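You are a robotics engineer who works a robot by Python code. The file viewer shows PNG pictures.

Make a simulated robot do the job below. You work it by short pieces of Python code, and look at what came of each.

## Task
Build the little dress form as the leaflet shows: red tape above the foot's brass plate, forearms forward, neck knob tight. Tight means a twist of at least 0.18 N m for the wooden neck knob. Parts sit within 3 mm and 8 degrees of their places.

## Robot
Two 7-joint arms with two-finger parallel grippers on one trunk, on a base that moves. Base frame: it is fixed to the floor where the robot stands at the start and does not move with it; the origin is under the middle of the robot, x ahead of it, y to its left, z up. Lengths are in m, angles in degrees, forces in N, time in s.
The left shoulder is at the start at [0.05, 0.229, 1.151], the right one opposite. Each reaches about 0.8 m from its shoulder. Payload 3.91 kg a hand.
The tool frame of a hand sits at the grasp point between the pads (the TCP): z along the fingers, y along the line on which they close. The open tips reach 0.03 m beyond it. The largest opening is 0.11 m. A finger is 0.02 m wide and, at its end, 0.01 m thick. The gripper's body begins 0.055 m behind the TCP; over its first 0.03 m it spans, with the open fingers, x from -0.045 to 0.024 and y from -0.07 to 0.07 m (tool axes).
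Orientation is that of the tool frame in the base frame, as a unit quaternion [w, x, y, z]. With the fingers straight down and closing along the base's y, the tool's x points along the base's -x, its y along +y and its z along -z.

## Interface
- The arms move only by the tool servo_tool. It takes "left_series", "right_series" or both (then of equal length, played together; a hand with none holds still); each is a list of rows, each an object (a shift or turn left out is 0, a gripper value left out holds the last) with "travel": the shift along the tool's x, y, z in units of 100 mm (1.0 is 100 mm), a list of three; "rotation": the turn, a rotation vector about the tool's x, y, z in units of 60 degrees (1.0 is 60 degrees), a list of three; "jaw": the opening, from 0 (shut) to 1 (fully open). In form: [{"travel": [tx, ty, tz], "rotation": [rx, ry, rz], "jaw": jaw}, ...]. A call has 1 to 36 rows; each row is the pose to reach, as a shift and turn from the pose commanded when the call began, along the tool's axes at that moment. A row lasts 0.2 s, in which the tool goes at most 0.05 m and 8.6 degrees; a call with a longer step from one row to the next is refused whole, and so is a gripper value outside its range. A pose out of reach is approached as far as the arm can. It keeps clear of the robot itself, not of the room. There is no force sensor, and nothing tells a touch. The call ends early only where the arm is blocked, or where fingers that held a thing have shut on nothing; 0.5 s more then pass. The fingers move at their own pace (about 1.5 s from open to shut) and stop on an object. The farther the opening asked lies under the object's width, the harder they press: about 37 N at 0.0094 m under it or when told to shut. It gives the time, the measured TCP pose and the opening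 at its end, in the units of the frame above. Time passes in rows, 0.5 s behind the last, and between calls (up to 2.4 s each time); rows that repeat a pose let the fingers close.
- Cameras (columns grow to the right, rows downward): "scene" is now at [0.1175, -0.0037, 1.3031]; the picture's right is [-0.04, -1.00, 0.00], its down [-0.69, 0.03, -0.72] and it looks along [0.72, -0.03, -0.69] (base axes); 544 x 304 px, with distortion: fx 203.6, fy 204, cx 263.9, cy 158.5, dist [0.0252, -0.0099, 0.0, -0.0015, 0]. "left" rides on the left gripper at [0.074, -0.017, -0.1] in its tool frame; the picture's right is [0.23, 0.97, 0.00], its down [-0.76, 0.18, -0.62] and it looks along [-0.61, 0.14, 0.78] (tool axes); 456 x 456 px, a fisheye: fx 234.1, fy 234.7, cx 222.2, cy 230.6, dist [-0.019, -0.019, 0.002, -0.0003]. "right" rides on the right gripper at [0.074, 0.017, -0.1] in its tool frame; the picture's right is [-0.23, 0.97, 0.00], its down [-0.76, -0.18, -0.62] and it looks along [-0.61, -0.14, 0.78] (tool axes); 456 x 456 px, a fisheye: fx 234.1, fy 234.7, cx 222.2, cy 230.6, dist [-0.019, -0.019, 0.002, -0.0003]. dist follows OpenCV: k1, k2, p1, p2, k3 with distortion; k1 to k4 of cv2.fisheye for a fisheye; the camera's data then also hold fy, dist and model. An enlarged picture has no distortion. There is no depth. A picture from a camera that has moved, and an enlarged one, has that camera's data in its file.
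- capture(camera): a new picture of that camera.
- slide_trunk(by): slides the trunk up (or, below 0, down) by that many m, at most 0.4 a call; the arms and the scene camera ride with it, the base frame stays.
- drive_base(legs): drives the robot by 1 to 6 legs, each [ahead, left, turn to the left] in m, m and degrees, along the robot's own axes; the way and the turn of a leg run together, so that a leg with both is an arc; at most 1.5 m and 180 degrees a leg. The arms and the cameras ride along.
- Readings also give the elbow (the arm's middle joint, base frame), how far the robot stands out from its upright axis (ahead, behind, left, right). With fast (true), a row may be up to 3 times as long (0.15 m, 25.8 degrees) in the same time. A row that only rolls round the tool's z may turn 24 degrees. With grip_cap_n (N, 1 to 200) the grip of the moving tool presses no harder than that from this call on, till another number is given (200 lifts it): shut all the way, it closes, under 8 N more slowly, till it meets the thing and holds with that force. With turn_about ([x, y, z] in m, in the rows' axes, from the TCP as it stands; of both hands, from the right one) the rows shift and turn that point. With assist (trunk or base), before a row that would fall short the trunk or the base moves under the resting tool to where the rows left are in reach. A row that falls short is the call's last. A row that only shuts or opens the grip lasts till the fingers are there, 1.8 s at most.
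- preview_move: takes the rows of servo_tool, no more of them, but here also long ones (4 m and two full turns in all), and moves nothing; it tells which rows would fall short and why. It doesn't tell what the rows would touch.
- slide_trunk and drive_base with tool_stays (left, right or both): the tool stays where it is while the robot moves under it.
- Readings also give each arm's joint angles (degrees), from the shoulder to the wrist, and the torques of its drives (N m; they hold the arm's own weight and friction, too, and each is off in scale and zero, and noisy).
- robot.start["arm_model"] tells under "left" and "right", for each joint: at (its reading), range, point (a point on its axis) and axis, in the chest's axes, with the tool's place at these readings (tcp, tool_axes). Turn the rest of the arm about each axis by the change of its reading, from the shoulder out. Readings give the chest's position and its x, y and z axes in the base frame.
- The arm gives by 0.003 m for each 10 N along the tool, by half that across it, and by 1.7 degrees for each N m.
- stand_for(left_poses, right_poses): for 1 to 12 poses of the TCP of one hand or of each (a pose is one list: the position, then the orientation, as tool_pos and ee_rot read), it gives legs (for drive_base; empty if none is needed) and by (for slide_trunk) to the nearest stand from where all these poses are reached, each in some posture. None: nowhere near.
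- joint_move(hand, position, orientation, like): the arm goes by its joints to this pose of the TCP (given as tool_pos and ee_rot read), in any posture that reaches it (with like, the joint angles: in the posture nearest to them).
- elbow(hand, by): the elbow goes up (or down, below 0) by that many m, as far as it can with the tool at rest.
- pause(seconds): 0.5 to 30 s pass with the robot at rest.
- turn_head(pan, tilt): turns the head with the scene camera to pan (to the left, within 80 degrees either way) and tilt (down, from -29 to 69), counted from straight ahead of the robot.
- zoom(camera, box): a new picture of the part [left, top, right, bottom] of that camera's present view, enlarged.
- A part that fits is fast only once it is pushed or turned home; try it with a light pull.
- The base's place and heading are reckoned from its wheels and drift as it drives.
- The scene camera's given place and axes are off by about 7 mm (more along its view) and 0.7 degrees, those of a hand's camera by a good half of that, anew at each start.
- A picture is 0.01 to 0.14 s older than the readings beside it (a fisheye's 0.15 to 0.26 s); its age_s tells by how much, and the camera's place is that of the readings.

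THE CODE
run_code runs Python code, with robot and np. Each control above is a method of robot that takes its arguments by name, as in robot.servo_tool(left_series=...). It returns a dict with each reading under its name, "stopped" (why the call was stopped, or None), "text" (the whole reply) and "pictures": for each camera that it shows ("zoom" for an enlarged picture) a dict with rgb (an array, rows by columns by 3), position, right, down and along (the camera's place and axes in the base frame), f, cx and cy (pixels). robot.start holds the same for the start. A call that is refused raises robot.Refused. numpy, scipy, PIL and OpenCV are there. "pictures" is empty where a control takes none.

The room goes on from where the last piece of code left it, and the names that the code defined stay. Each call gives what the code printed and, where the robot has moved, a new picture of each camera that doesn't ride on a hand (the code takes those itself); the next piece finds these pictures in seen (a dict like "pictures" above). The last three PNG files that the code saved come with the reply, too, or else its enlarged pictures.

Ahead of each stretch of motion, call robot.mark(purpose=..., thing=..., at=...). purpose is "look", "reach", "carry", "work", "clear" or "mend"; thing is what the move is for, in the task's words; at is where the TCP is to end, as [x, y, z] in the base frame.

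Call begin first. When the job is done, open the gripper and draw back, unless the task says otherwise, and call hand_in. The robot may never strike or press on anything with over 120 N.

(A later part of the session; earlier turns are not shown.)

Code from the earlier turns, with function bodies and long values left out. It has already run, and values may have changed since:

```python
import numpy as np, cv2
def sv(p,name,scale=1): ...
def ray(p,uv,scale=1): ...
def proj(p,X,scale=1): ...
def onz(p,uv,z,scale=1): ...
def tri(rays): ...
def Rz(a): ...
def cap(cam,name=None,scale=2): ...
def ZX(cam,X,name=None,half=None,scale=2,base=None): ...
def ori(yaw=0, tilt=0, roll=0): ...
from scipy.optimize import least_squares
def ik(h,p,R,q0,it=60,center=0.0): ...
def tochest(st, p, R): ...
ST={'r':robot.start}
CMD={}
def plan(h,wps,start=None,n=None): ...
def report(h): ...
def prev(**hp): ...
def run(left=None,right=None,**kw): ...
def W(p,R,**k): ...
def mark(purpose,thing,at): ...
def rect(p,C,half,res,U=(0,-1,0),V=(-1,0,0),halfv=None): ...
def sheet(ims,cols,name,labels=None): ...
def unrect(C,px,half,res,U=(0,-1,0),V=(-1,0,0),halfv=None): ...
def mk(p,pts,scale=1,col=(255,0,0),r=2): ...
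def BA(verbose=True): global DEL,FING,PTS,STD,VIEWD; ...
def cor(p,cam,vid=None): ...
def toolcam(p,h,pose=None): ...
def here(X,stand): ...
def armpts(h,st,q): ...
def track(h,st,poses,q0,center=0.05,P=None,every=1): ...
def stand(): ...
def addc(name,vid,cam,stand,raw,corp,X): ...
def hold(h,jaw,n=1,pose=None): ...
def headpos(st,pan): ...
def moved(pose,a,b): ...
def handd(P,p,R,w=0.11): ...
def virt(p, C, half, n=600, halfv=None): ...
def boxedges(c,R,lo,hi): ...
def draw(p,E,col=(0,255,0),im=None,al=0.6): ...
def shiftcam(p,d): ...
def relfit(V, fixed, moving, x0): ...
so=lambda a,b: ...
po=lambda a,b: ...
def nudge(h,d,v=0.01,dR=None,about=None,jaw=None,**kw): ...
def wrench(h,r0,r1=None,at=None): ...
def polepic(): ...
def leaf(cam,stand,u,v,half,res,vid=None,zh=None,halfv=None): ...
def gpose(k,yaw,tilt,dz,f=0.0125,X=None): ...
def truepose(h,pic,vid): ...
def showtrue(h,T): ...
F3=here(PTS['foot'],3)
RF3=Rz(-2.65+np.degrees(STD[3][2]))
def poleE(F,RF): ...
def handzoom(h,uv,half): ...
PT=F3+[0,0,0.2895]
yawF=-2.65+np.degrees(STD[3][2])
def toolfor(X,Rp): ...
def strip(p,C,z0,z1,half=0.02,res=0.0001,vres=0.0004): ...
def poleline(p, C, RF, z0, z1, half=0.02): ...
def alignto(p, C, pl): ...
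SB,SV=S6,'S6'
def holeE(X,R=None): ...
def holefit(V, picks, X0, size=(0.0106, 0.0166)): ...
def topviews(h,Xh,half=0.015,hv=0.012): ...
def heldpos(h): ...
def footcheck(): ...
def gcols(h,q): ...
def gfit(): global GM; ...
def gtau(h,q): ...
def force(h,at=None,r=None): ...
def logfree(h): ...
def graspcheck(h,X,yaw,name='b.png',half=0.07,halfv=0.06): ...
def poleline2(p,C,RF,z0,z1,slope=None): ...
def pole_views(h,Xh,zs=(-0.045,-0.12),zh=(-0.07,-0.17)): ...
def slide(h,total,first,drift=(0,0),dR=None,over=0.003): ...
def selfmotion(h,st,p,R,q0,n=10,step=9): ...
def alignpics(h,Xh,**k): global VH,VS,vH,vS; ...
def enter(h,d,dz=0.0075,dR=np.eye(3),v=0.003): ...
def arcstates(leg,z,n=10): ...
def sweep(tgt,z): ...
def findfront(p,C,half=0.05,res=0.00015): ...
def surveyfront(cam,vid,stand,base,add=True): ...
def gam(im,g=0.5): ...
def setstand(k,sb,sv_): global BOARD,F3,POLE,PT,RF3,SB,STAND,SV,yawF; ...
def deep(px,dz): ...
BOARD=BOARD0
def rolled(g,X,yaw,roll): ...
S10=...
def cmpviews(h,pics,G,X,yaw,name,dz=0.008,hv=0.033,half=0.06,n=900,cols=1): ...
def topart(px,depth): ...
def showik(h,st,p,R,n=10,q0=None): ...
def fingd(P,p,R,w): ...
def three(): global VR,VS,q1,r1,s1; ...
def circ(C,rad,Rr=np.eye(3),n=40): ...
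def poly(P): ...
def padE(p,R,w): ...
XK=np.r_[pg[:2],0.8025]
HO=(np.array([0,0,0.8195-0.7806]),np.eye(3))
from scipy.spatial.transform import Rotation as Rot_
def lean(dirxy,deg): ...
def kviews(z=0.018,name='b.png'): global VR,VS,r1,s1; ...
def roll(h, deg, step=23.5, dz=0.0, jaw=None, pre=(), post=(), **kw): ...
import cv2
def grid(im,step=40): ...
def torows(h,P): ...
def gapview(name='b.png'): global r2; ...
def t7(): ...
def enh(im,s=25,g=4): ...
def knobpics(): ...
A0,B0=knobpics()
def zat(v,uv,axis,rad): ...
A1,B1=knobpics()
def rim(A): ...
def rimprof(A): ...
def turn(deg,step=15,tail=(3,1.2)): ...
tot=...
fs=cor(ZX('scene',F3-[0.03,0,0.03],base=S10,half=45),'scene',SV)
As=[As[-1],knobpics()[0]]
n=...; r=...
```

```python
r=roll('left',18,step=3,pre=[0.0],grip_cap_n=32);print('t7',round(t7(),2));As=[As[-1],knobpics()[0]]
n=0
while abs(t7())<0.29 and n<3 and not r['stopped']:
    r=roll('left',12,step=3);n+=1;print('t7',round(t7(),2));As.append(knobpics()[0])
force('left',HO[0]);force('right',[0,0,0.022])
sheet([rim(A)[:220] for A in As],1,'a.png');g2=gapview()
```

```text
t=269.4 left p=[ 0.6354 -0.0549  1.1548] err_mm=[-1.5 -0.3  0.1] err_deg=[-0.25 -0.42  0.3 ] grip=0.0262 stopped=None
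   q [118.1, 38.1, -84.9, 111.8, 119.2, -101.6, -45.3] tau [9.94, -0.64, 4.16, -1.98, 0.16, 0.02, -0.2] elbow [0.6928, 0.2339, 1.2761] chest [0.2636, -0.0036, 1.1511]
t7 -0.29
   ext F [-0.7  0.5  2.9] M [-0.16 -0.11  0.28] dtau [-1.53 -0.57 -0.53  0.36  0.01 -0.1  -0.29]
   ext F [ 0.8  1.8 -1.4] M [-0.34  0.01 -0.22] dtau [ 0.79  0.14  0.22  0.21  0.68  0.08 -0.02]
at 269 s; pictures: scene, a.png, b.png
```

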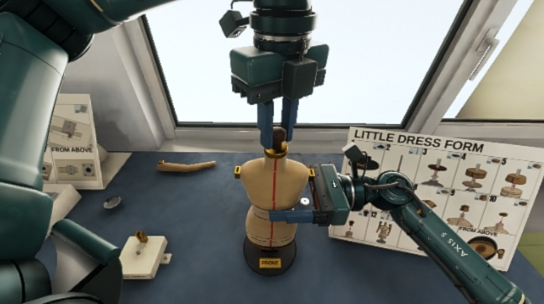

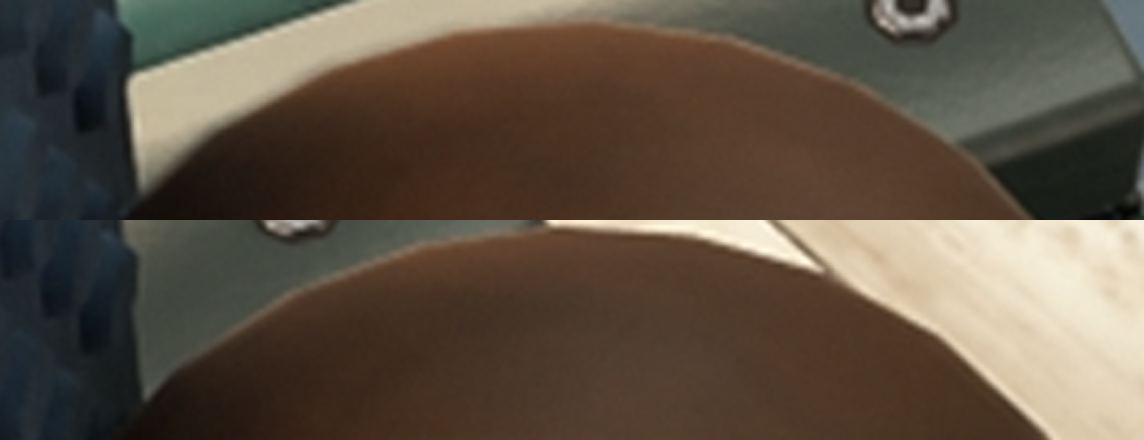

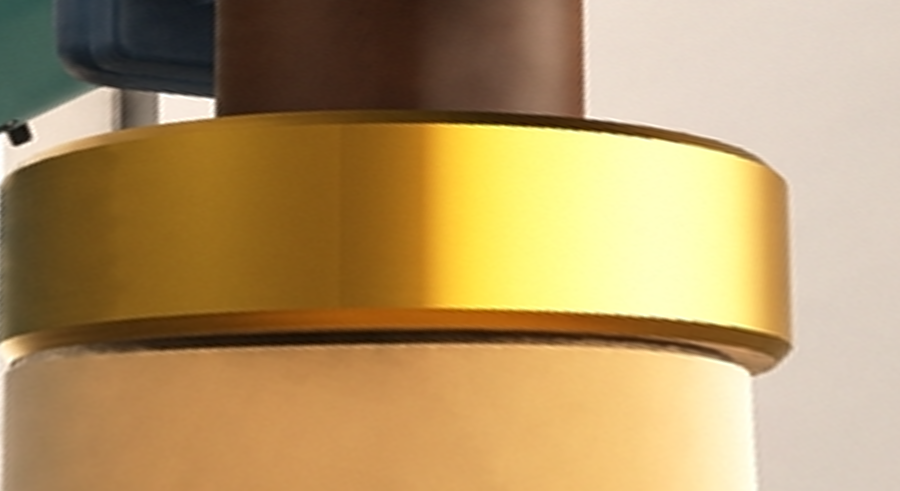

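```python
r=roll('left',14,step=3);print('t7',round(t7(),2));As.append(knobpics()[0])
force('left',HO[0]);force('right',[0,0,0.022])
sheet([rim(A)[:220] for A in As],1,'a.png')
im1=leaf('scene',5,0.13,0.235,0.055,0.0002,SV) if False else None
S11=cap('scene','b.png',2)
```

```text
t=270.8 left p=[ 0.6354 -0.0551  1.1547] err_mm=[-1.5 -0.5  0. ] err_deg=[-0.18 -0.37  0.48] grip=0.0262 stopped=None
   q [116.0, 37.7, -82.3, 111.7, 118.2, -103.3, -58.2] tau [10.93, -0.43, 4.7, -2.38, 0.16, -0.12, -0.21] elbow [0.6963, 0.2284, 1.2681] chest [0.2637, -0.0037, 1.151]
t7 -0.3
   ext F [-1.1  0.4  0. ] M [-0.26 -0.15  0.29] dtau [-0.67 -0.46 -0.   -0.15  0.02 -0.23 -0.3 ]
   ext F [ 0.4  1.9 -1.5] M [-0.33  0.01 -0.37] dtau [ 0.92 -0.03  0.3   0.1   0.72  0.17 -0.03]
at 271 s; pictures: scene, a.png, b.png
```

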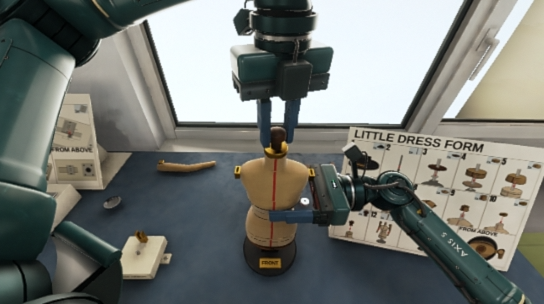

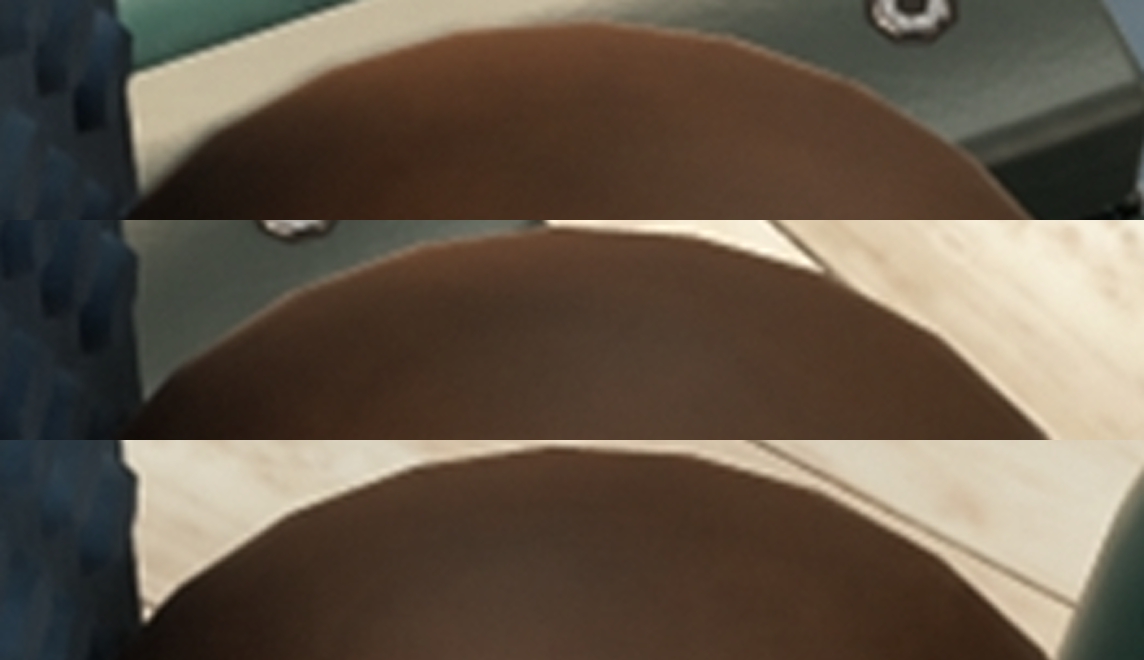

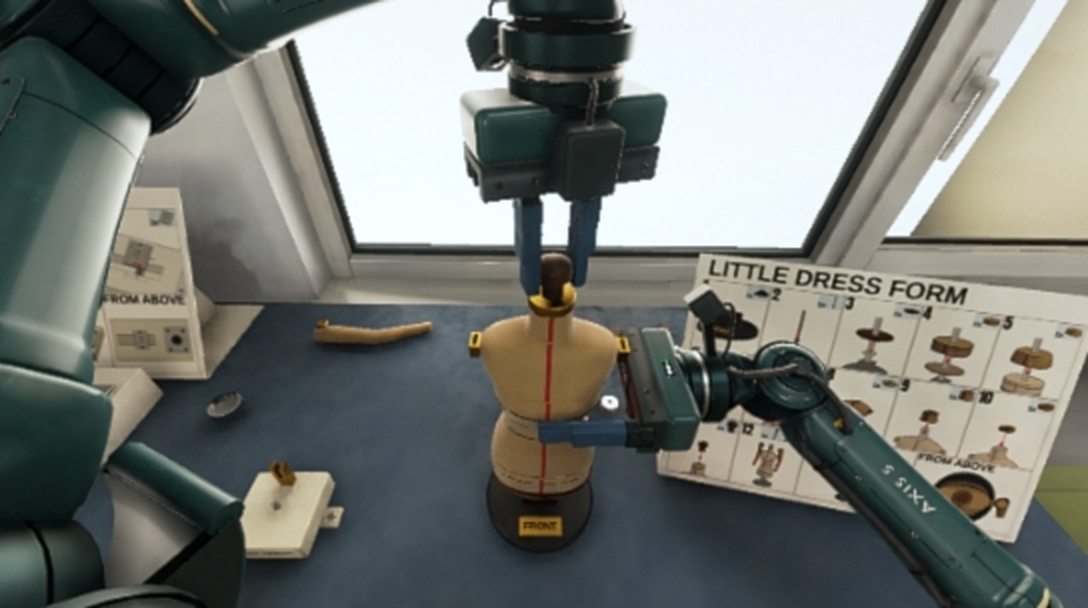

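```python
S11=cap('scene');SB=S11
XB=here(np.array([0.95,0.25,0.795]),5);XF=here(np.array([0.5,0.36,0.795]),5)
sB=cor(ZX('scene',XB,base=S11,half=42),'scene',SV)
c=cap('right');rB=toolcam(ZX('right',XB,base=c,half=45),'right',CMD['right'])
b=cap('left','c.png',2)
sheet([virt(sB,XB,0.13,1200,0.035)['rgb'],virt(rB,XB,0.13,1200,0.05)['rgb']],1,'a.png') if False else sv(np.vstack([virt(sB,XB,0.12,1200,0.045)['rgb'],virt(rB,XB,0.12,1200,0.05)['rgb']]),'a.png')
print(proj(toolcam(b,'left',CMD['left']),np.array([XB,XF])))
XHB=here(np.array([0.945,0.335,0.81]),5)
sv(np.hstack([virt(sB,XHB,0.035,600)['rgb'],virt(rB,XHB,0.035,600)['rgb']]),'b.png')
```

```text
[[170.9946 -51.8064]
 [ 41.9561 101.3428]]
at 271 s; pictures: c.png, a.png, b.png
```

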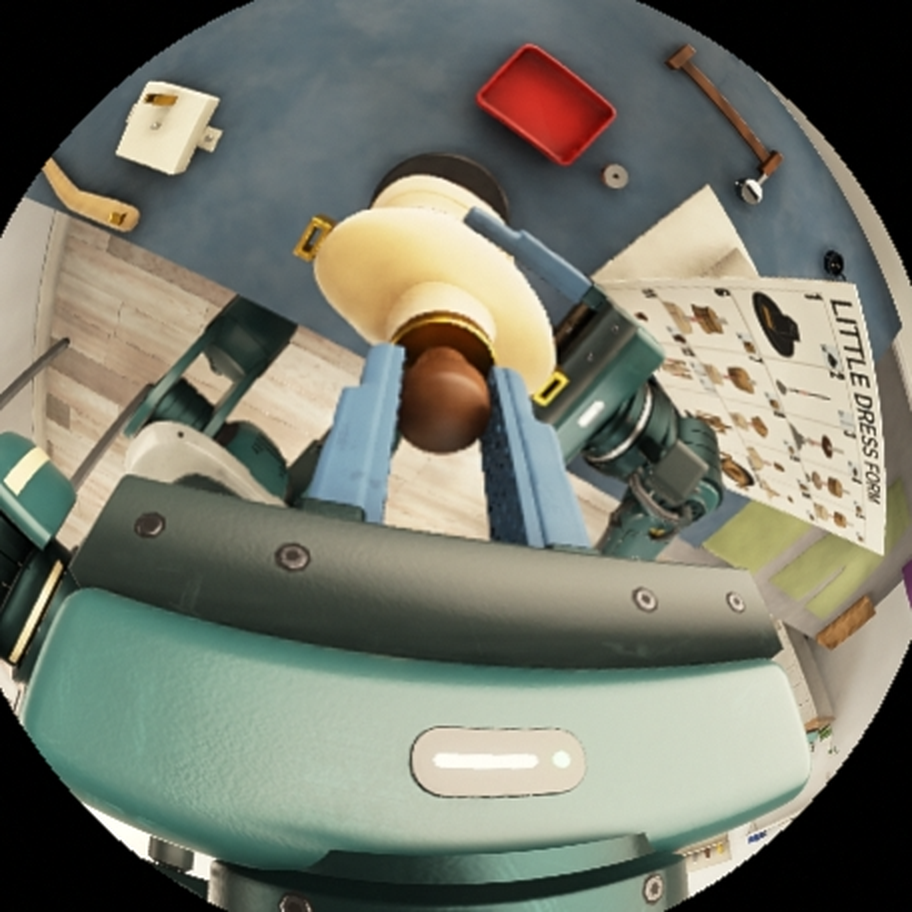

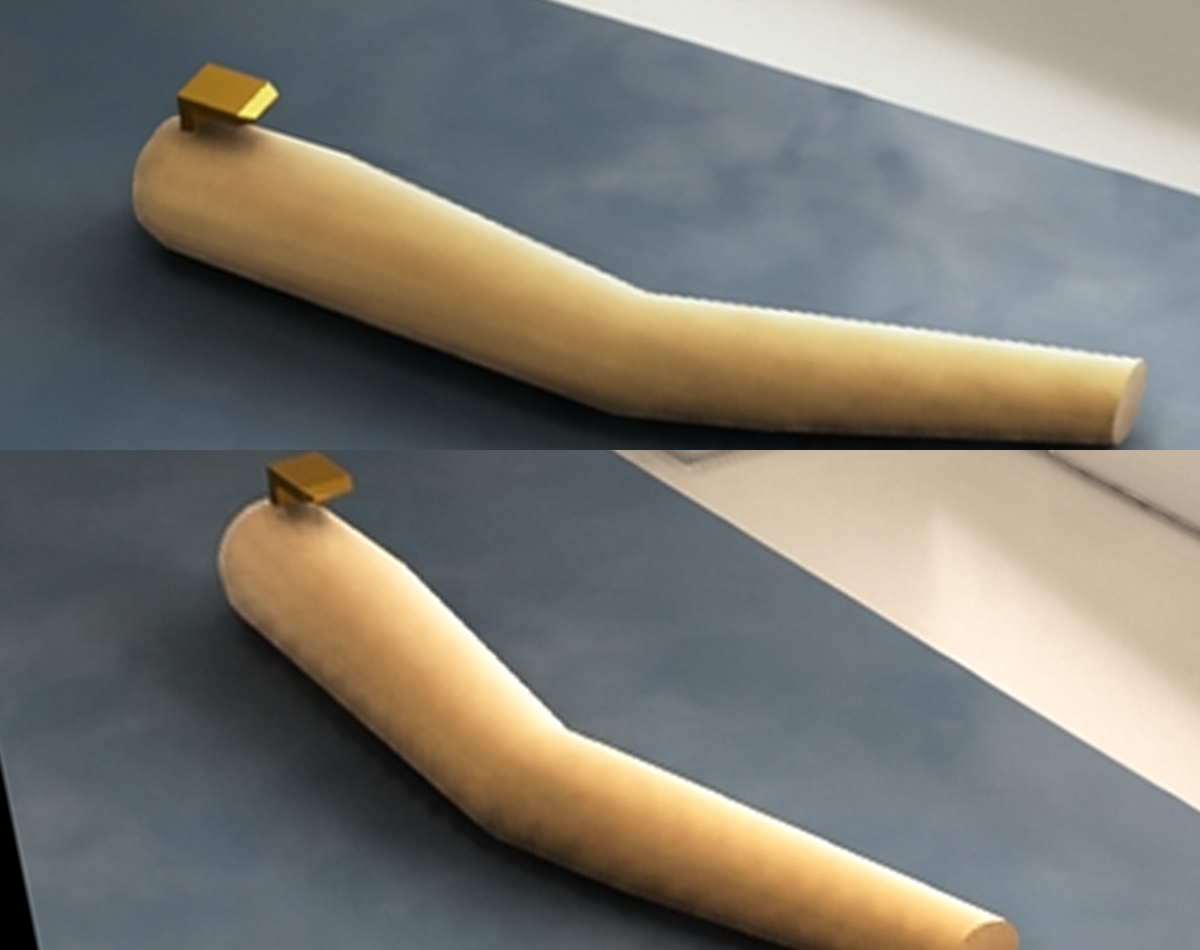

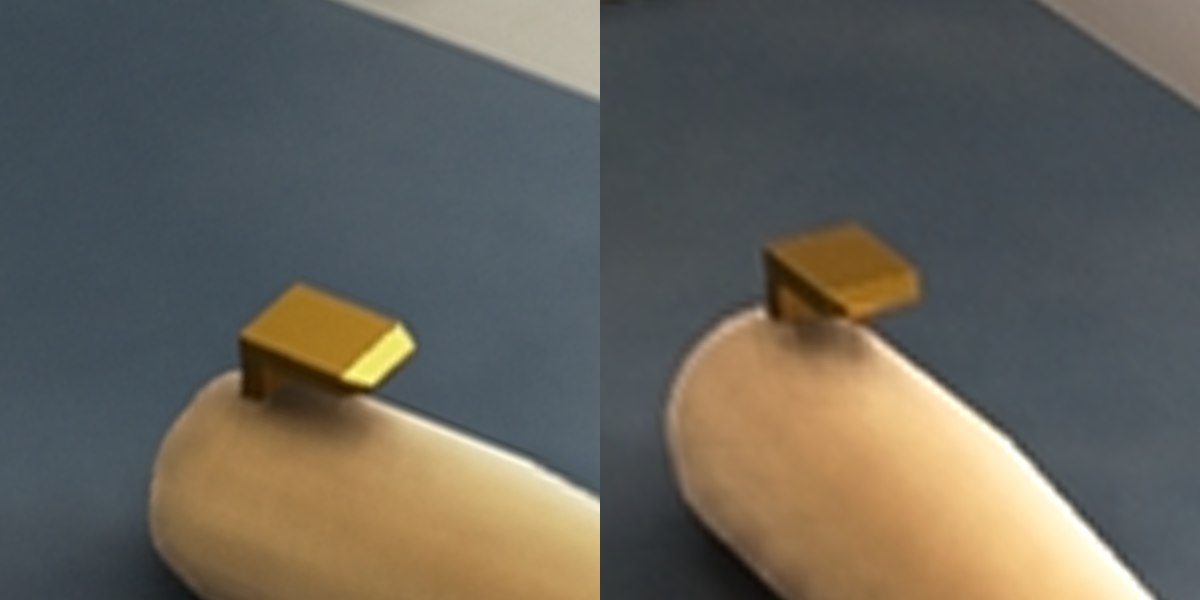

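```python
v1,v2=virt(sB,XHB,0.035,600),virt(rB,XHB,0.035,600);w1,w2=virt(sB,XB,0.12,1200,0.045),virt(rB,XB,0.12,1200,0.05)
def tr(*a): 
    o=tri([ray(v,np.array(uv,float)) for v,uv in a]);return o
for nm,a,b_ in [('root near',(240,336),(163,247)),('root far',(299,283),(254,223)),('taper near',(340,376),(215,289)),('taper far',(398,322),(308,262)),('tip near',(372,387),(252,314)),('tip far',(415,346),(320,295))]:
    print(nm,tr((v1,a),(v2,b_)),onz(v1,np.array(a,float),0.815))
for nm,a,b_ in [('elbow',(630,352),(530,332)),('wrist',(1129,402),(992,505)),('dome',(195,182),(285,113))]:
    print(nm,tr((w1,a),(w2,b_)),onz(w1,np.array(a,float),0.791))
im=rect(sB,np.array([0.97,0.24,0.792]),0.13,0.00025,halfv=0.05);sv(grid(im),'a.png')
XSR=PT+RF3@[0.004,-0.064,-0.055];XSL=PT+RF3@[0.004,0.064,-0.055]
ims=[]
for X in (XSL,XSR):
    ims.append(rect(toolcam(ZX('left',X,base=b,half=38),'left',CMD['left']),X,0.015,0.00005,U=RF3@[0,-1,0],V=RF3@[-1,0,0]))
for X in (XSL,XSR):
    ims.append(rect(cor(ZX('scene',X,base=S11,half=25),'scene',SV),X,0.015,0.00005,U=RF3@[0,-1,0],V=RF3@[-1,0,0]))
sheet(ims,2,'b.png')
```

```text
root near (array([0.9391, 0.3175, 0.8242]), [0.0014345080908790616, 0.0014345080908790308]) [0.9473 0.3231 0.815 ]
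root far (array([0.9506, 0.3166, 0.8246]), [0.0014283283200719557, 0.0014283283200716094]) [0.9596 0.3225 0.815 ]
taper near (array([0.9371, 0.3033, 0.8252]), [0.0013895058742146576, 0.001389505874214386]) [0.9467 0.3094 0.815 ]
taper far (array([0.9487, 0.3025, 0.8258]), [0.0015112319900185524, 0.0015112319900184635]) [0.9589 0.3089 0.815 ]
tip near (array([0.9407, 0.3012, 0.8221]), [0.0013403234062644904, 0.0013403234062647365]) [0.9467 0.3052 0.815 ]
tip far (array([0.9493, 0.3006, 0.8225]), [0.001298154563568742, 0.0012981545635688137]) [0.956  0.3049 0.815 ]
elbow (array([0.9317, 0.2169, 0.7983]), [0.0012709182820453263, 0.0012709182820453077]) [0.9377 0.2198 0.791 ]
wrist (array([0.9639, 0.1266, 0.7933]), [0.0022090588283180442, 0.0022090588283179475]) [0.9632 0.1267 0.791 ]
dome (array([0.9417, 0.3167, 0.8008]), [0.001471680476639358, 0.0014716804766395013]) [0.9503 0.3224 0.791 ]
at 271 s; pictures: a.png, b.png
```

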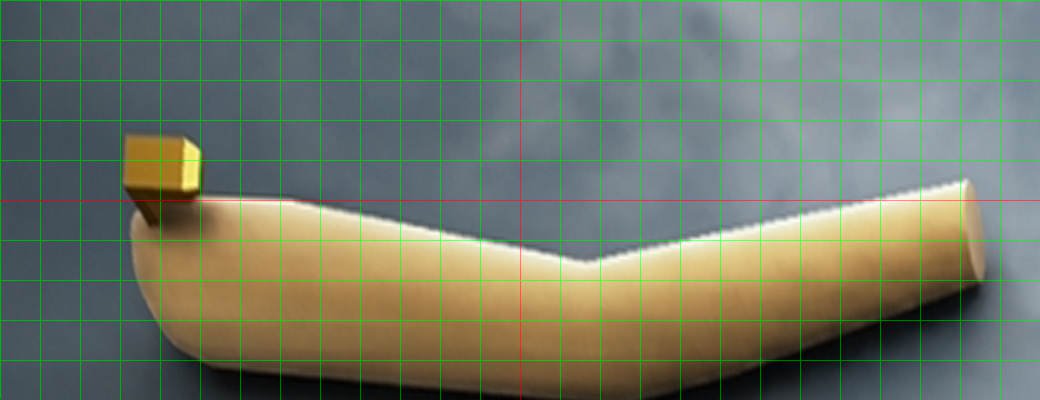

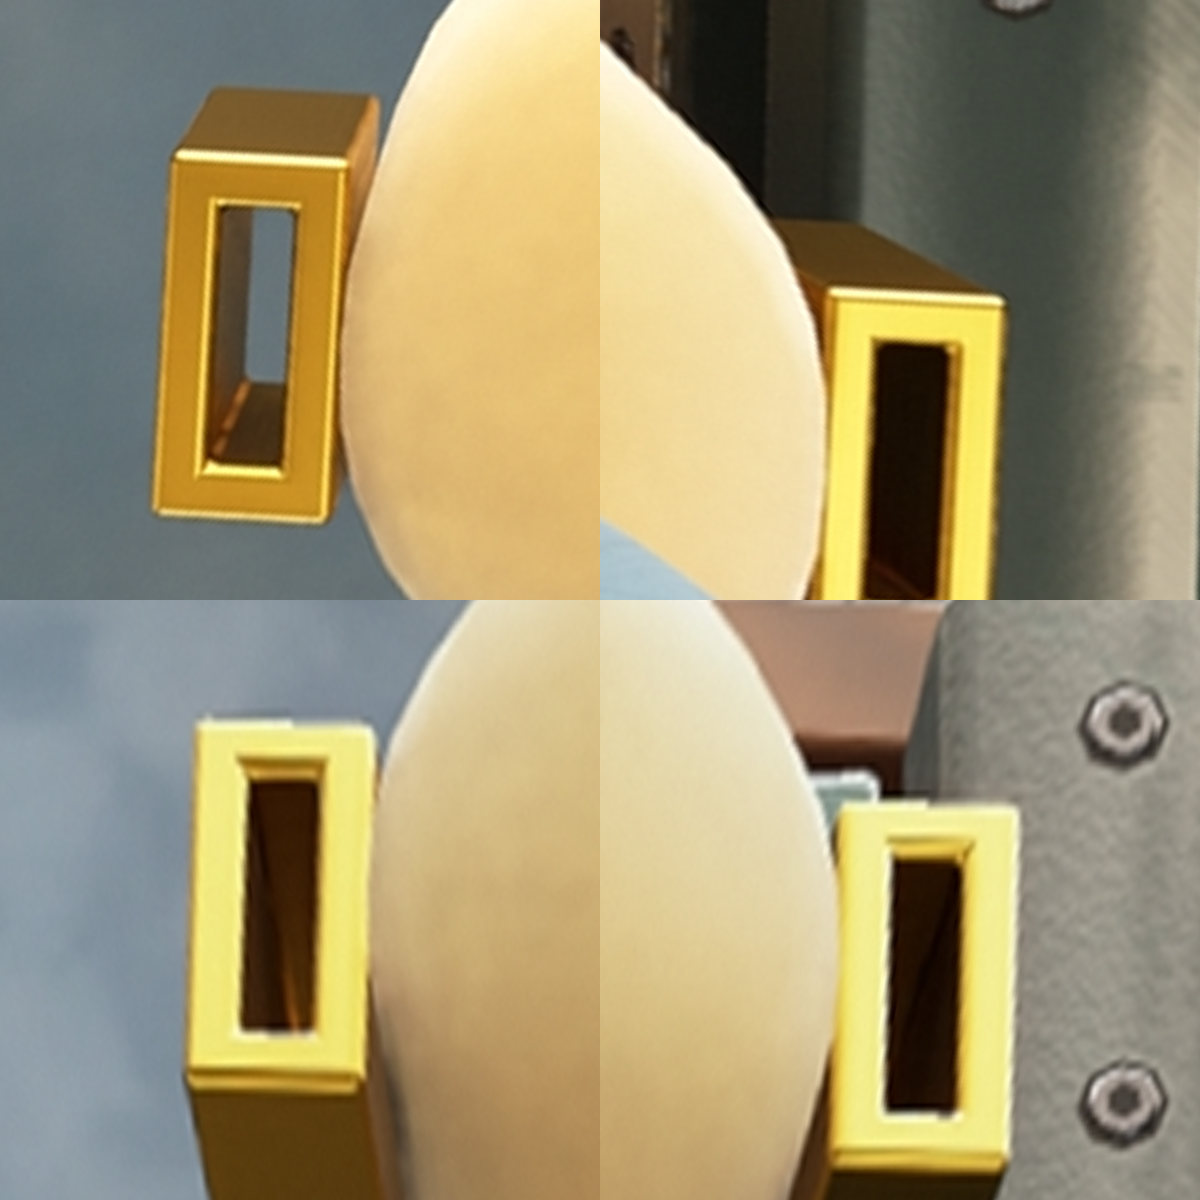

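```python
st=stand();yS=yawF-2.2;RSH=Rz(yS);SC=PT+RF3@[0.002,0,-0.055]
SKR=SC+RSH@[0,-0.065,0];SKL=SC+RSH@[0,0.065,0]
# arm frame = form frame when hung (x back, y left, z up), origin at slot top centre
def armframe(u,n,side):
    u=np.array(u,float);u/=np.linalg.norm(u);n=np.array(n,float);n-=u*(n@u);n/=np.linalg.norm(n);y=-side*n
    return np.c_[np.cross(y,u),y,u]
def mul(A,B): return (A[0]+A[1]@B[0],A[1]@B[1])
def inv(A): return (-A[1].T@A[0],A[1].T)
AB=(np.array([0.9533,0.3198,0.8135]),armframe([0.05,1,0],[0,0,1],-1))
axB=np.array([[0.9525,0.322,0.793],[0.9505,0.29,0.793],[0.9377,0.22,0.791],[0.963,0.127,0.789]]);axL=(axB-AB[0])@AB[1];print(axL)
def pick(X,yaw,tilt,zc=0.021): R=ori(yaw,tilt);return (np.array(X)-R[:,2]*zc,R)
gR=pick(axL[1],-90,-45,0.018)   # right grasp in the arm frame
placeR=mul((SKR,RSH),gR);print('place',placeR[0])
qR0=ST['r']['right_joint angles'];qL0=ST['r']['left_joint angles']
def best(h,st,P,q0,tag=''):
    pc,Rc=tochest(st,*P);q,e,a=ik(h,pc,Rc,np.array(q0,float),it=120,center=0.05);print(tag,h,P[0].round(3),q.round(0),'err',round(e*1e3,1),round(a,1),'el',armpts(h,st,q)[2][3].round(2));return q
_=best('right',st,placeR,[80,30,-70,100,-70,50,-50],'place')
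for t in (0,20):
    GL=pick([0.9406,0.236,0.791],-100,t);q=best('left',st,GL,[72,60,-78,50,92,-66,-70],'pick')
    gL=mul(inv(AB),GL)
    for X,yw in [((0.70,-0.12,1.29),-5),((0.70,-0.10,1.29),-20),((0.72,-0.10,1.28),-20),((0.67,-0.13,1.31),-10)]:
        H=(np.array(X),Rz(yw));best('left',st,mul(H,gL),[100,60,-80,125,92,-30,70],' hand');best('right',st,mul(H,gR),[110,20,-70,80,-50,90,-40],' hand')
```

```text
[[ 0.0009 -0.0205  0.0022]
 [ 0.0013 -0.0205 -0.0299]
 [ 0.0106 -0.0225 -0.1005]
 [-0.0193 -0.0245 -0.1921]]
place [ 0.6303 -0.1535  1.0426]
place right [ 0.63  -0.154  1.043] [ 84.  30. -78. 102. -63.  66. -45.] err 0.0 0.0 el [ 0.39 -0.48  1.13]
pick left [0.941 0.236 0.812] [ 64.  60. -77.  59.  84. -75. -75.] err 0.0 0.0 el [0.67 0.34 1.08]
 hand left [ 0.708 -0.122  1.206] [ 76.  63. -63. 121. 129. -20. 137.] err 0.0 0.0 el [0.67 0.35 1.12]
 hand right [ 0.698 -0.153  1.273] [113.  11. -78.  60. -40.  88. -50.] err 0.0 0.0 el [ 0.44 -0.39  1.28]
 hand left [ 0.707 -0.104  1.206] [ 54.  51. -33. 111. 133. -49. 129.] err 0.0 0.0 el [0.68 0.31 1.05]
 hand right [ 0.69  -0.132  1.273] [113.  16. -75.  75. -50.  76. -29.] err 0.0 0.0 el [ 0.42 -0.41  1.27]
 hand left [ 0.727 -0.104  1.196] [ 53.  48. -30. 107. 132. -52. 127.] err 0.0 0.0 el [0.68 0.3  1.04]
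 hand right [ 0.71  -0.132  1.263] [112.  13. -76.  71. -51.  76. -31.] err 0.0 0.0 el [ 0.43 -0.4   1.27]
 hand left [ 0.678 -0.133  1.226] [ 80.  61. -63. 122. 131. -22. 140.] err 0.0 0.0 el [0.68 0.34 1.13]
 hand right [ 0.666 -0.163  1.293] [115.  18. -75.  71. -42.  85. -41.] err 0.0 0.0 el [ 0.41 -0.42  1.28]
pick left [0.942 0.243 0.811] [ 57.  59. -64.  46. 101. -77. -94.] err 0.0 0.0 el [0.66 0.34 1.06]
 hand left [ 0.707 -0.123  1.213] [111.  61. -89. 118. 121. -33. 159.] err 0.0 0.0 el [0.67 0.34 1.21]
 hand right [ 0.698 -0.153  1.273] [113.  11. -78.  60. -40.  88. -50.] err 0.0 0.0 el [ 0.44 -0.39  1.28]
 hand left [ 0.706 -0.105  1.213] [ 87.  59. -63. 109. 132. -52. 139.] err 0.0 0.0 el [0.69 0.33 1.15]
 hand right [ 0.69  -0.132  1.273] [113.  16. -75.  75. -50.  76. -29.] err 0.0 0.0 el [ 0.42 -0.41  1.27]
 hand left [ 0.726 -0.105  1.203] [ 84.  57. -60. 105. 132. -55. 135.] err 0.0 0.0 el [0.69 0.32 1.14]
 hand right [ 0.71  -0.132  1.263] [112.  13. -76.  71. -51.  76. -31.] err 0.0 0.0 el [ 0.43 -0.4   1.27]
 hand left [ 0.677 -0.134  1.233] [112.  59. -87. 118. 125. -34. 157.] err 0.0 0.0 el [0.68 0.33 1.22]
 hand right [ 0.666 -0.163  1.293] [115.  18. -75.  71. -42.  85. -41.] err 0.0 0.0 el [ 0.41 -0.42  1.28]
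at 271 s; pictures: none, as the robot has not moved
```

```python
FORM=np.array([PT+RF3@[x0+a*np.cos(t),b_*np.sin(t),z] for x0,a,b_,z in [(0,.006,.006,.035),(0,.014,.014,.028),(0,.014,.014,.018),(0,.019,.019,.001),(0,.019,.019,-.015),(0,.021,.023,-.033),(0,.028,.048,-.045),(0,.033,.06,-.06),(-.005,.039,.056,-.08),(-.01,.043,.051,-.098),(-.007,.036,.046,-.125),(-.005,.031,.04,-.155),(0,.04,.052,-.19),(.003,.046,.06,-.225),(.003,.046,.06,-.26)] for t in np.linspace(0,2*np.pi,32)]+[SC+RSH@[x,s*.0695,z] for x in (-.009,.009) for s in (-1,1) for z in (0,-.012)])
HB=(np.array([0.71,-0.11,1.285]),Rz(-15));HR=mul(HB,gR)
GL=pick([0.9406,0.236,0.791],-100,15)
p,R=CMD['left'];print('left yaw',np.degrees(np.arctan2(-R[1,0],-R[0,0])))
hov=GL[0]+[0,0,0.06]
wl=[W(p+[0,0,0.05],R,v=0.02,r=0.015,jaw=0.055),W(np.array([0.74,0.07,1.17]),ori(-140,3),v=0.04,r=0.06),W(hov+[-0.01,0,0.06],GL[1],v=0.04,r=0.04),W(hov+[0,0,0.004],GL[1],v=0.02,r=0),W(hov,GL[1],v=0.002)]
PL=plan('left',wl)
p,R=CMD['right']
wr=[W(p+RF3@[0,-0.075,0.005],R,v=0.022,r=0.025),W(np.array([0.635,-0.20,1.12]),ori(-98,-66),v=0.03,r=0.05,jaw=0.07),W(HR[0],HR[1],v=0.03)]
PR=plan('right',wr,n=len(PL)-4);print(len(PL),len(PR))
_=track('left',st,PL,qL0,every=3,P=FORM);_=track('right',st,PR,qR0,every=3,P=np.r_[FORM,BOARD])
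def clr(P,O,w): print([(int(1e3*fingd(O,a,b_,j or w)),int(1e3*handd(O,a,b_))) for a,b_,j in P])
clr(PL[:10],FORM,0.05);clr(PR,np.r_[FORM,BOARD],0.105)
prev(left=PL);prev(right=PR)
```

```text
left yaw -164.49999999999997
22 18
0 [ 0.6369 -0.0546  1.1628] [ 118.   37.  -84.  110.  120. -103.  -60.] err 0.0 0.0 el [0.69 0.23 1.28] clr 0.068
3 [ 0.6603 -0.0263  1.1968] [ 125.   42.  -88.  106.  124. -106.  -62.] err 0.0 0.0 el [0.68 0.26 1.29] clr 0.106
6 [0.7327 0.0595 1.1673] [ 125.   58.  -96.  105.  118. -107.  -64.] err 0.0 0.0 el [0.66 0.34 1.25] clr 0.143
9 [0.7989 0.1227 1.0966] [ 117.   69.  -99.  101.  109. -101.  -67.] err 0.0 0.0 el [0.64 0.38 1.21] clr 0.191
12 [0.8625 0.1796 1.0174] [105.  74. -99.  88. 104. -91. -73.] err 0.0 0.0 el [0.64 0.4  1.18] clr 0.23
15 [0.9248 0.2345 0.9361] [ 90.  71. -96.  67. 107. -81. -80.] err 0.0 0.0 el [0.65 0.38 1.15] clr 0.225
18 [0.9409 0.2414 0.8791] [ 79.  66. -91.  57. 108. -77. -85.] err 0.0 0.0 el [0.66 0.36 1.12] clr 0.218
21 [0.9415 0.2414 0.8713] [ 75.  65. -86.  57. 105. -77. -86.] err 0.0 0.0 el [0.66 0.36 1.11] clr 0.217
0 [ 0.6252 -0.084   1.0112] [ 45.  21. -56.  98. -56.  59. -68.] err 0.0 0.0 el [ 0.36 -0.41  0.95] clr 0.022
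3 [ 0.6225 -0.1316  1.0146] [ 46.  26. -53.  97. -51.  64. -70.] err 0.0 0.0 el [ 0.34 -0.43  0.96] clr 0.066
6 [ 0.6269 -0.1714  1.0582] [ 55.  31. -53.  99. -51.  66. -62.] err 0.0 0.0 el [ 0.35 -0.46  1.01] clr 0.101
9 [ 0.6393 -0.1907  1.1224] [ 71.  33. -55.  97. -54.  70. -49.] err 0.0 0.0 el [ 0.37 -0.48  1.08] clr 0.142
12 [ 0.6643 -0.1751  1.184 ] [ 87.  26. -60.  90. -56.  75. -39.] err 0.0 0.0 el [ 0.41 -0.47  1.15] clr 0.166
15 [ 0.6913 -0.1521  1.243 ] [101.  17. -65.  76. -56.  80. -35.] err 0.0 0.0 el [ 0.44 -0.43  1.22] clr 0.186
17 [ 0.7027 -0.1424  1.2678] [108.  12. -68.  68. -54.  83. -35.] err 0.0 0.0 el [ 0.44 -0.4   1.25] clr 0.2
[(12, 68), (14, 84), (26, 103), (23, 102), (46, 102), (82, 117), (111, 137), (124, 153), (141, 171), (161, 182)]
[(9, 15), (10, 27), (15, 43), (23, 60), (31, 75), (22, 82), (29, 92), (36, 101), (45, 109), (63, 120), (74, 134), (78, 150), (75, 159), (77, 162), (81, 165), (88, 171), (97, 178), (102, 182)]
{'left': 22} every row is in reach
{'right': 18} every row is in reach
at 271 s; pictures: scene
```

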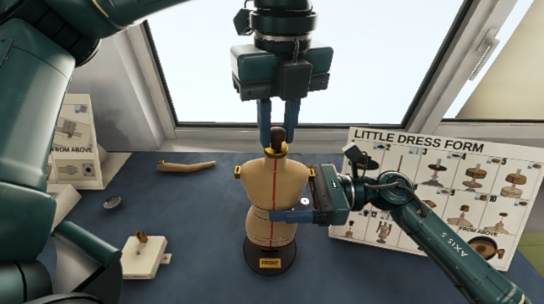

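```python
mark('clear','neck knob',CMD['left'][0]+[0,0,0.05])
r=run(left=hold('left',0.048,2),right=[(*CMD['right'],None),(*CMD['right'],0.106)])
print(r['left_grip_width'],r['right_grip_width'])
if not r['stopped'] and r['right_grip_width']>0.1 and r['left_grip_width']>0.044:
    mark('reach','first arm',GL[0])
    r=run(left=PL,right=PR)
    b=cap('left');sv(b['rgb'][::-1,::-1],'c.png',2)
    a1=toolcam(ZX('left',AB[0],base=b,half=38),'left',CMD['left'])
    sv(grid(rect(toolcam(b,'left',CMD['left']),np.array([0.95,0.23,0.792]),0.13,0.00025,halfv=0.05)),'a.png')
    sv(grid(rect(a1,np.array([0.953,0.315,0.815]),0.02,0.00005),100),'b.png')
```

```text
t=272.2 left p=[ 0.6355 -0.0551  1.1546] err_mm=[-1.4 -0.5 -0.1] err_deg=[-0.2  -0.26 -0.1 ] grip=0.0483 stopped=None
   q [115.9, 37.7, -82.2, 111.7, 118.1, -103.3, -58.8] tau [11.66, 0.16, 4.63, -2.34, 0.19, 0.04, 0.08] elbow [0.6963, 0.2284, 1.2681] chest [0.2636, -0.0037, 1.1511]
t=272.2 right p=[ 0.6257 -0.0767  1.0116] err_mm=[0.1 0.2 0.8] err_deg=[-0.02 -0.11  0.05] grip=0.1064 stopped=None
   q [45.5, 19.2, -56.2, 97.5, -57.2, 58.1, -67.3] tau [13.24, -1.3, 2.37, 2.49, 1.05, -0.62, 0.05] elbow [0.3613, -0.409, 0.9478] chest [0.2636, -0.0037, 1.1511]
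0.0483 0.1064
t=276.7 left p=[0.9401 0.2397 0.8723] err_mm=[-1.4 -1.7  1. ] err_deg=[ 0.24  0.02 -0.23] grip=0.0556 stopped=None
   q [87.1, 65.4, -106.5, 56.8, 115.3, -72.1, -87.6] tau [11.92, 1.13, 4.56, -0.8, 0.44, 0.18, 0.07] elbow [0.6679, 0.3564, 1.137] chest [0.2636, -0.0036, 1.1513]
t=276.7 right p=[ 0.7035 -0.1443  1.27  ] err_mm=[ 0.8 -1.9  2.2] err_deg=[ 0.04 -0.02 -0.05] grip=0.0695 stopped=None
   q [103.1, 9.4, -59.1, 67.2, -62.7, 88.2, -32.1] tau [16.71, 1.42, 2.72, -0.45, 0.48, -0.97, 0.1] elbow [0.454, -0.395, 1.2323] chest [0.2636, -0.0036, 1.1513]
at 277 s; pictures: scene, c.png, a.png, b.png
```

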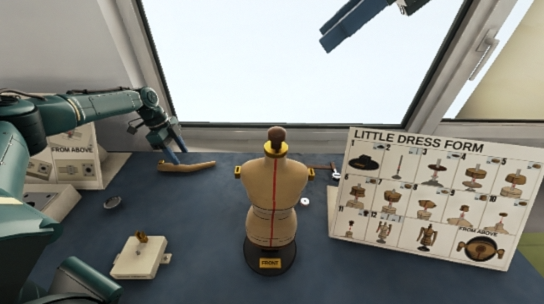

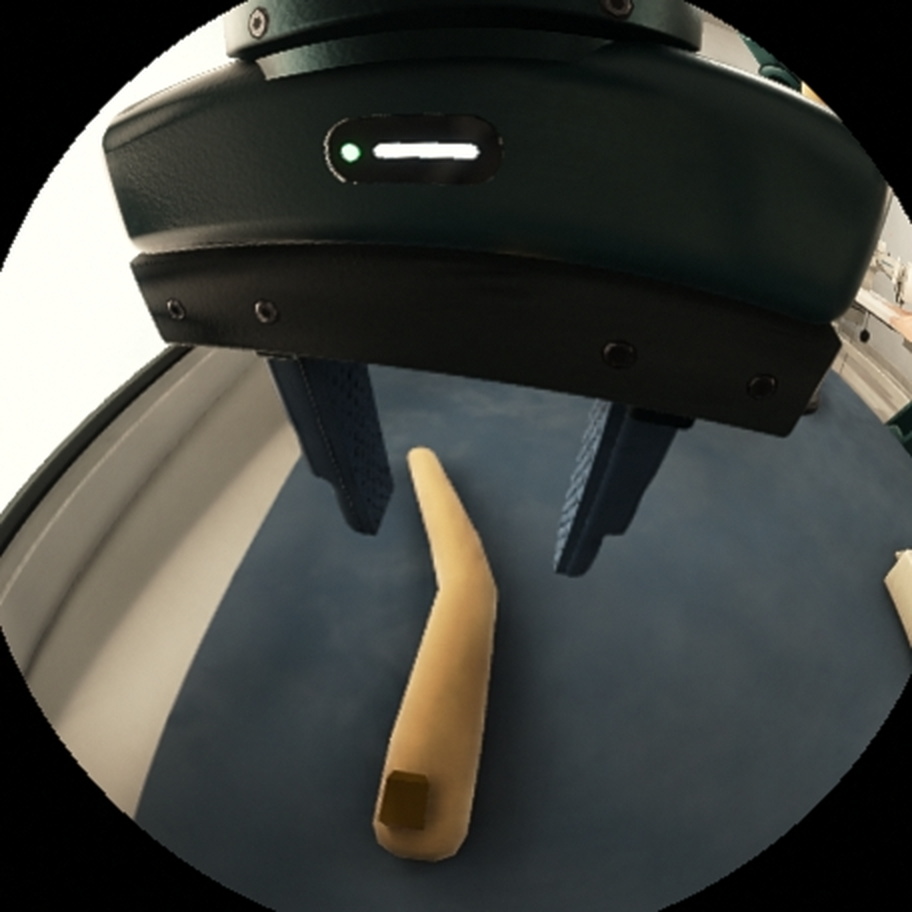

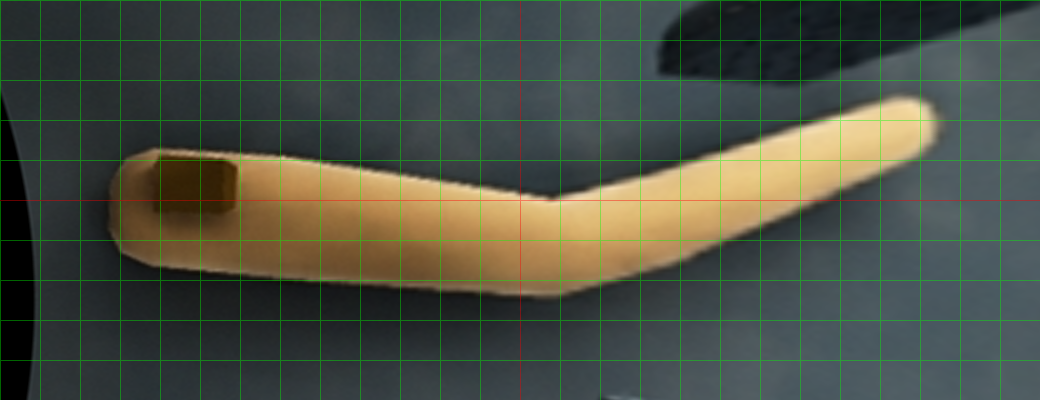

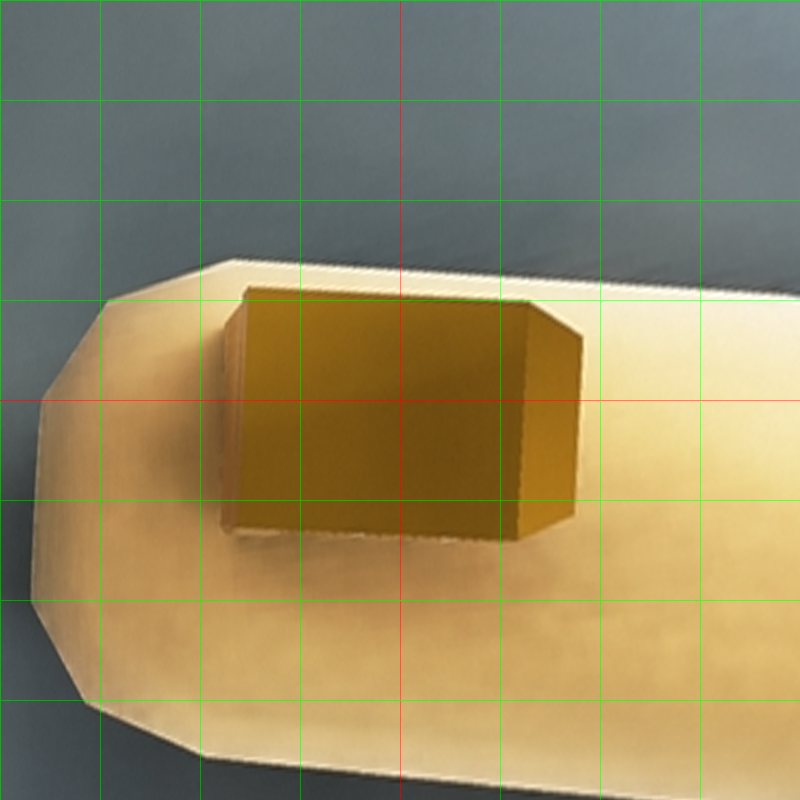

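```python
def hookpt(k,side):
    # k: r/t/p (root, taper start, tip) + f/b (front, back); face toward the form
    z={'r':0.003,'t':-0.011,'p':-0.014}[k[0]];w=0.0045 if k[0]=='p' else 0.006;y=0.0003 if k[0]=='p' else 0.0015
    if len(k)>2: y=-y
    return np.array([(-w if k[1]=='f' else w),-side*y,z])
def hookfit(obs,A0,side,sig=0.002,rs=20):
    views=[]
    for v,_,_ in obs:
        if not any(v is w for w in views): views.append(v)
    idx=[[v is w for w in views].index(True) for v,_,_ in obs]
    def pose(x): return (A0[0]+x[:3],Rot_.from_rotvec(x[3:6]).as_matrix()@A0[1])
    def f(x):
        A=pose(x);sh=np.r_[np.zeros(3),x[6:]].reshape(-1,3);r=[]
        for i,(v,k,uv) in zip(idx,obs):
            X=A[0]+A[1]@(hookpt(k,side) if isinstance(k,str) else np.array(k));o,d=ray(v,np.array(uv,float));e=X-(o+sh[i]);d=d/np.linalg.norm(d);r+=list((e-d*(e@d))/(0.0005*np.linalg.norm(e)))
        return np.r_[r,x[6:]/sig,np.degrees(x[3:6])/rs]
    s=least_squares(f,np.zeros(3+3*len(views)),x_scale=1e-3);sd=np.sqrt(np.diag(np.linalg.inv(s.jac.T@s.jac)))
    print('dpos mm',(s.x[:3]*1e3).round(1),'drot',np.degrees(s.x[3:6]).round(1),'sd',(sd[:3]*1e3).round(1),np.degrees(sd[3:6]).round(1),'shift',(s.x[6:]*1e3).round(1),'res',np.abs(s.fun).max().round(1));return pose(s.x)
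def viarect(p,C,px,half,res,**k): return proj(p,unrect(C,px,half,res,**k))[0]
C=np.array([0.953,0.315,0.815])
obs=[(a1,k,viarect(a1,C,px,0.02,0.00005)) for k,px in [('rf',(248,287)),('rb',(234,527)),('tf',(530,302)),('tb',(517,541))]]
obs+=[(v1,k,uv) for k,uv in [('rb',(240,336)),('rf',(299,283)),('tb',(340,376)),('tf',(398,322))]]+[(v2,k,uv) for k,uv in [('rb',(163,247)),('rf',(254,223)),('tb',(215,289)),('tf',(308,262))]]
AB1=hookfit(obs,AB,-1)
print(AB1)
GL=pick([0.9398,0.238,0.7925],-96.5,15,0.021);print(GL[0], 'tip corner z',(GL[0]+GL[1]@[.01,0,.03])[2])
mark('reach','first arm',GL[0])
r=run(left=plan('left',[W(GL[0]+[0,0,0.03],GL[1],v=0.018,r=0.01,jaw=0.045),W(GL[0]+[0,0,0.003],GL[1],v=0.014,r=0),W(*GL,v=0.003)]))
force('left')
b=cap('left');bb=toolcam(b,'left',CMD['left'])
sv(draw(virt(toolcam(ZX('left',[0.94,0.24,0.79],base=b,half=70),'left',CMD['left']),np.array([0.94,0.24,0.79]),0.04,800),padE(*CMD['left'],0.045)+[(np.array([0.9455,0.2875,0.7945]),np.array([0.938,0.221,0.792]))]),'a.png')
```

```text
dpos mm [-0.8  0.1  0.5] drot [-2.2 -0.8 -0.3] sd [0.1 0.1 0.5] [1.1 1.2 0.2] shift [-0.2  0.4  0.1  1.2 -3.8 -4.8] res 2.4
(array([0.9525, 0.3199, 0.814 ]), array([[-0.9983, -0.0132,  0.0559],
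       [ 0.0554,  0.0388,  0.9977],
       [-0.0153,  0.9992, -0.038 ]]))
[0.9404 0.2434 0.8128] tip corner z 0.7812184771123731
t=278.5 left p=[0.9389 0.2424 0.8123] err_mm=[-1.5 -1.  -0.5] err_deg=[ 0.09 -0.16 -0.27] grip=0.0467 stopped=None
   q [79.8, 62.1, -108.6, 51.9, 120.5, -64.2, -89.1] tau [11.79, 3.35, 4.08, -1.3, 0.49, 0.1, 0.03] elbow [0.6729, 0.3394, 1.1175] chest [0.2636, -0.0037, 1.1511]
   ext F [-0.6 -0.8  0.6] M [ 0.25 -0.12  0.08] dtau [-0.34  0.16 -0.01 -0.42  0.09 -0.02 -0.06]
at 279 s; pictures: scene, a.png
```

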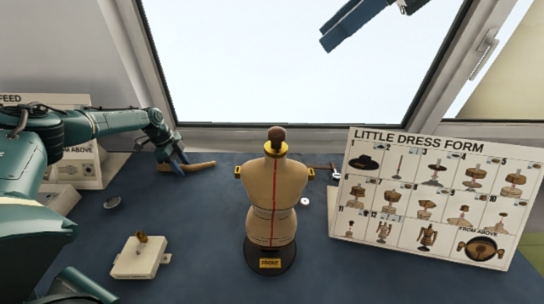

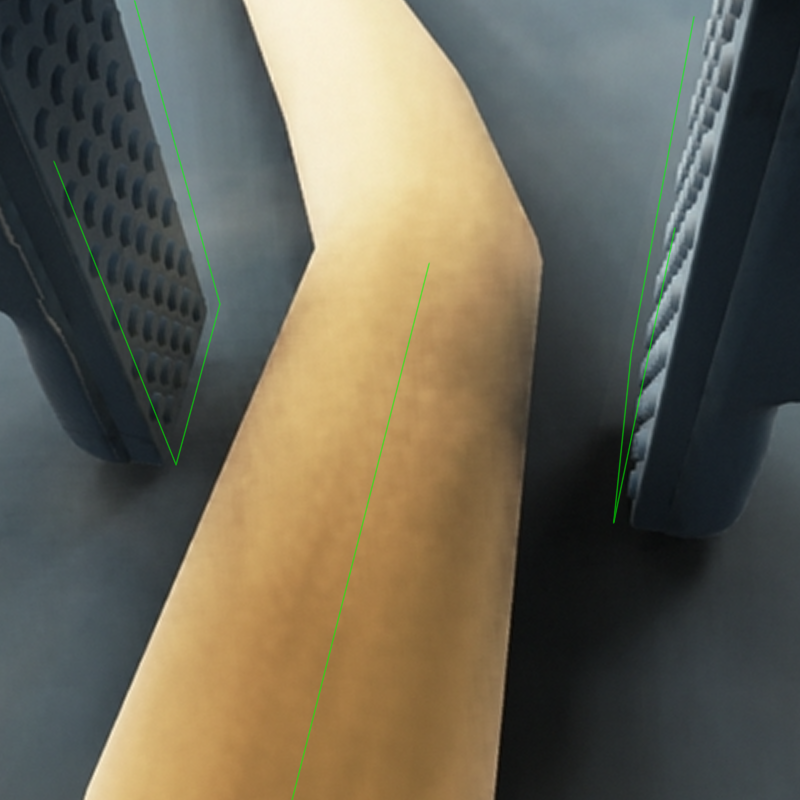

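```python
r=run(left=hold('left',0.0,2),grip_cap_n=26)
GLc=CMD['left']
def hookE(A,side):
    P=lambda k:A[0]+A[1]@hookpt(k,side)
    return poly([P(k) for k in ('rf','rb','tb','pb','pf','tf','rf')])+[(P('tb'),P('tf'))]
a2=toolcam(ZX('left',AB[0],base=b,half=45),'left',CMD['left']);s2=cor(ZX('scene',AB[0],base=S11,half=25),'scene',SV)
va,vs=virt(a2,AB[0]-[0,.004,0],0.018,600),virt(s2,AB[0]-[0,.004,0],0.018,600)
sheet([draw(va,hookE(AB1,-1)),draw(vs,hookE(AB1,-1))],2,'a.png')
```

```text
t=280.1 left p=[0.939  0.2425 0.8123] err_mm=[-1.4 -0.9 -0.5] err_deg=[ 0.09 -0.16 -0.27] grip=0.025 stopped=None
   q [79.8, 62.1, -108.6, 51.9, 120.5, -64.2, -89.1] tau [12.22, 2.9, 3.93, -1.08, 0.42, 0.06, 0.07] elbow [0.6729, 0.3394, 1.1175] chest [0.2636, -0.0037, 1.1511]
at 280 s; pictures: scene, a.png
```

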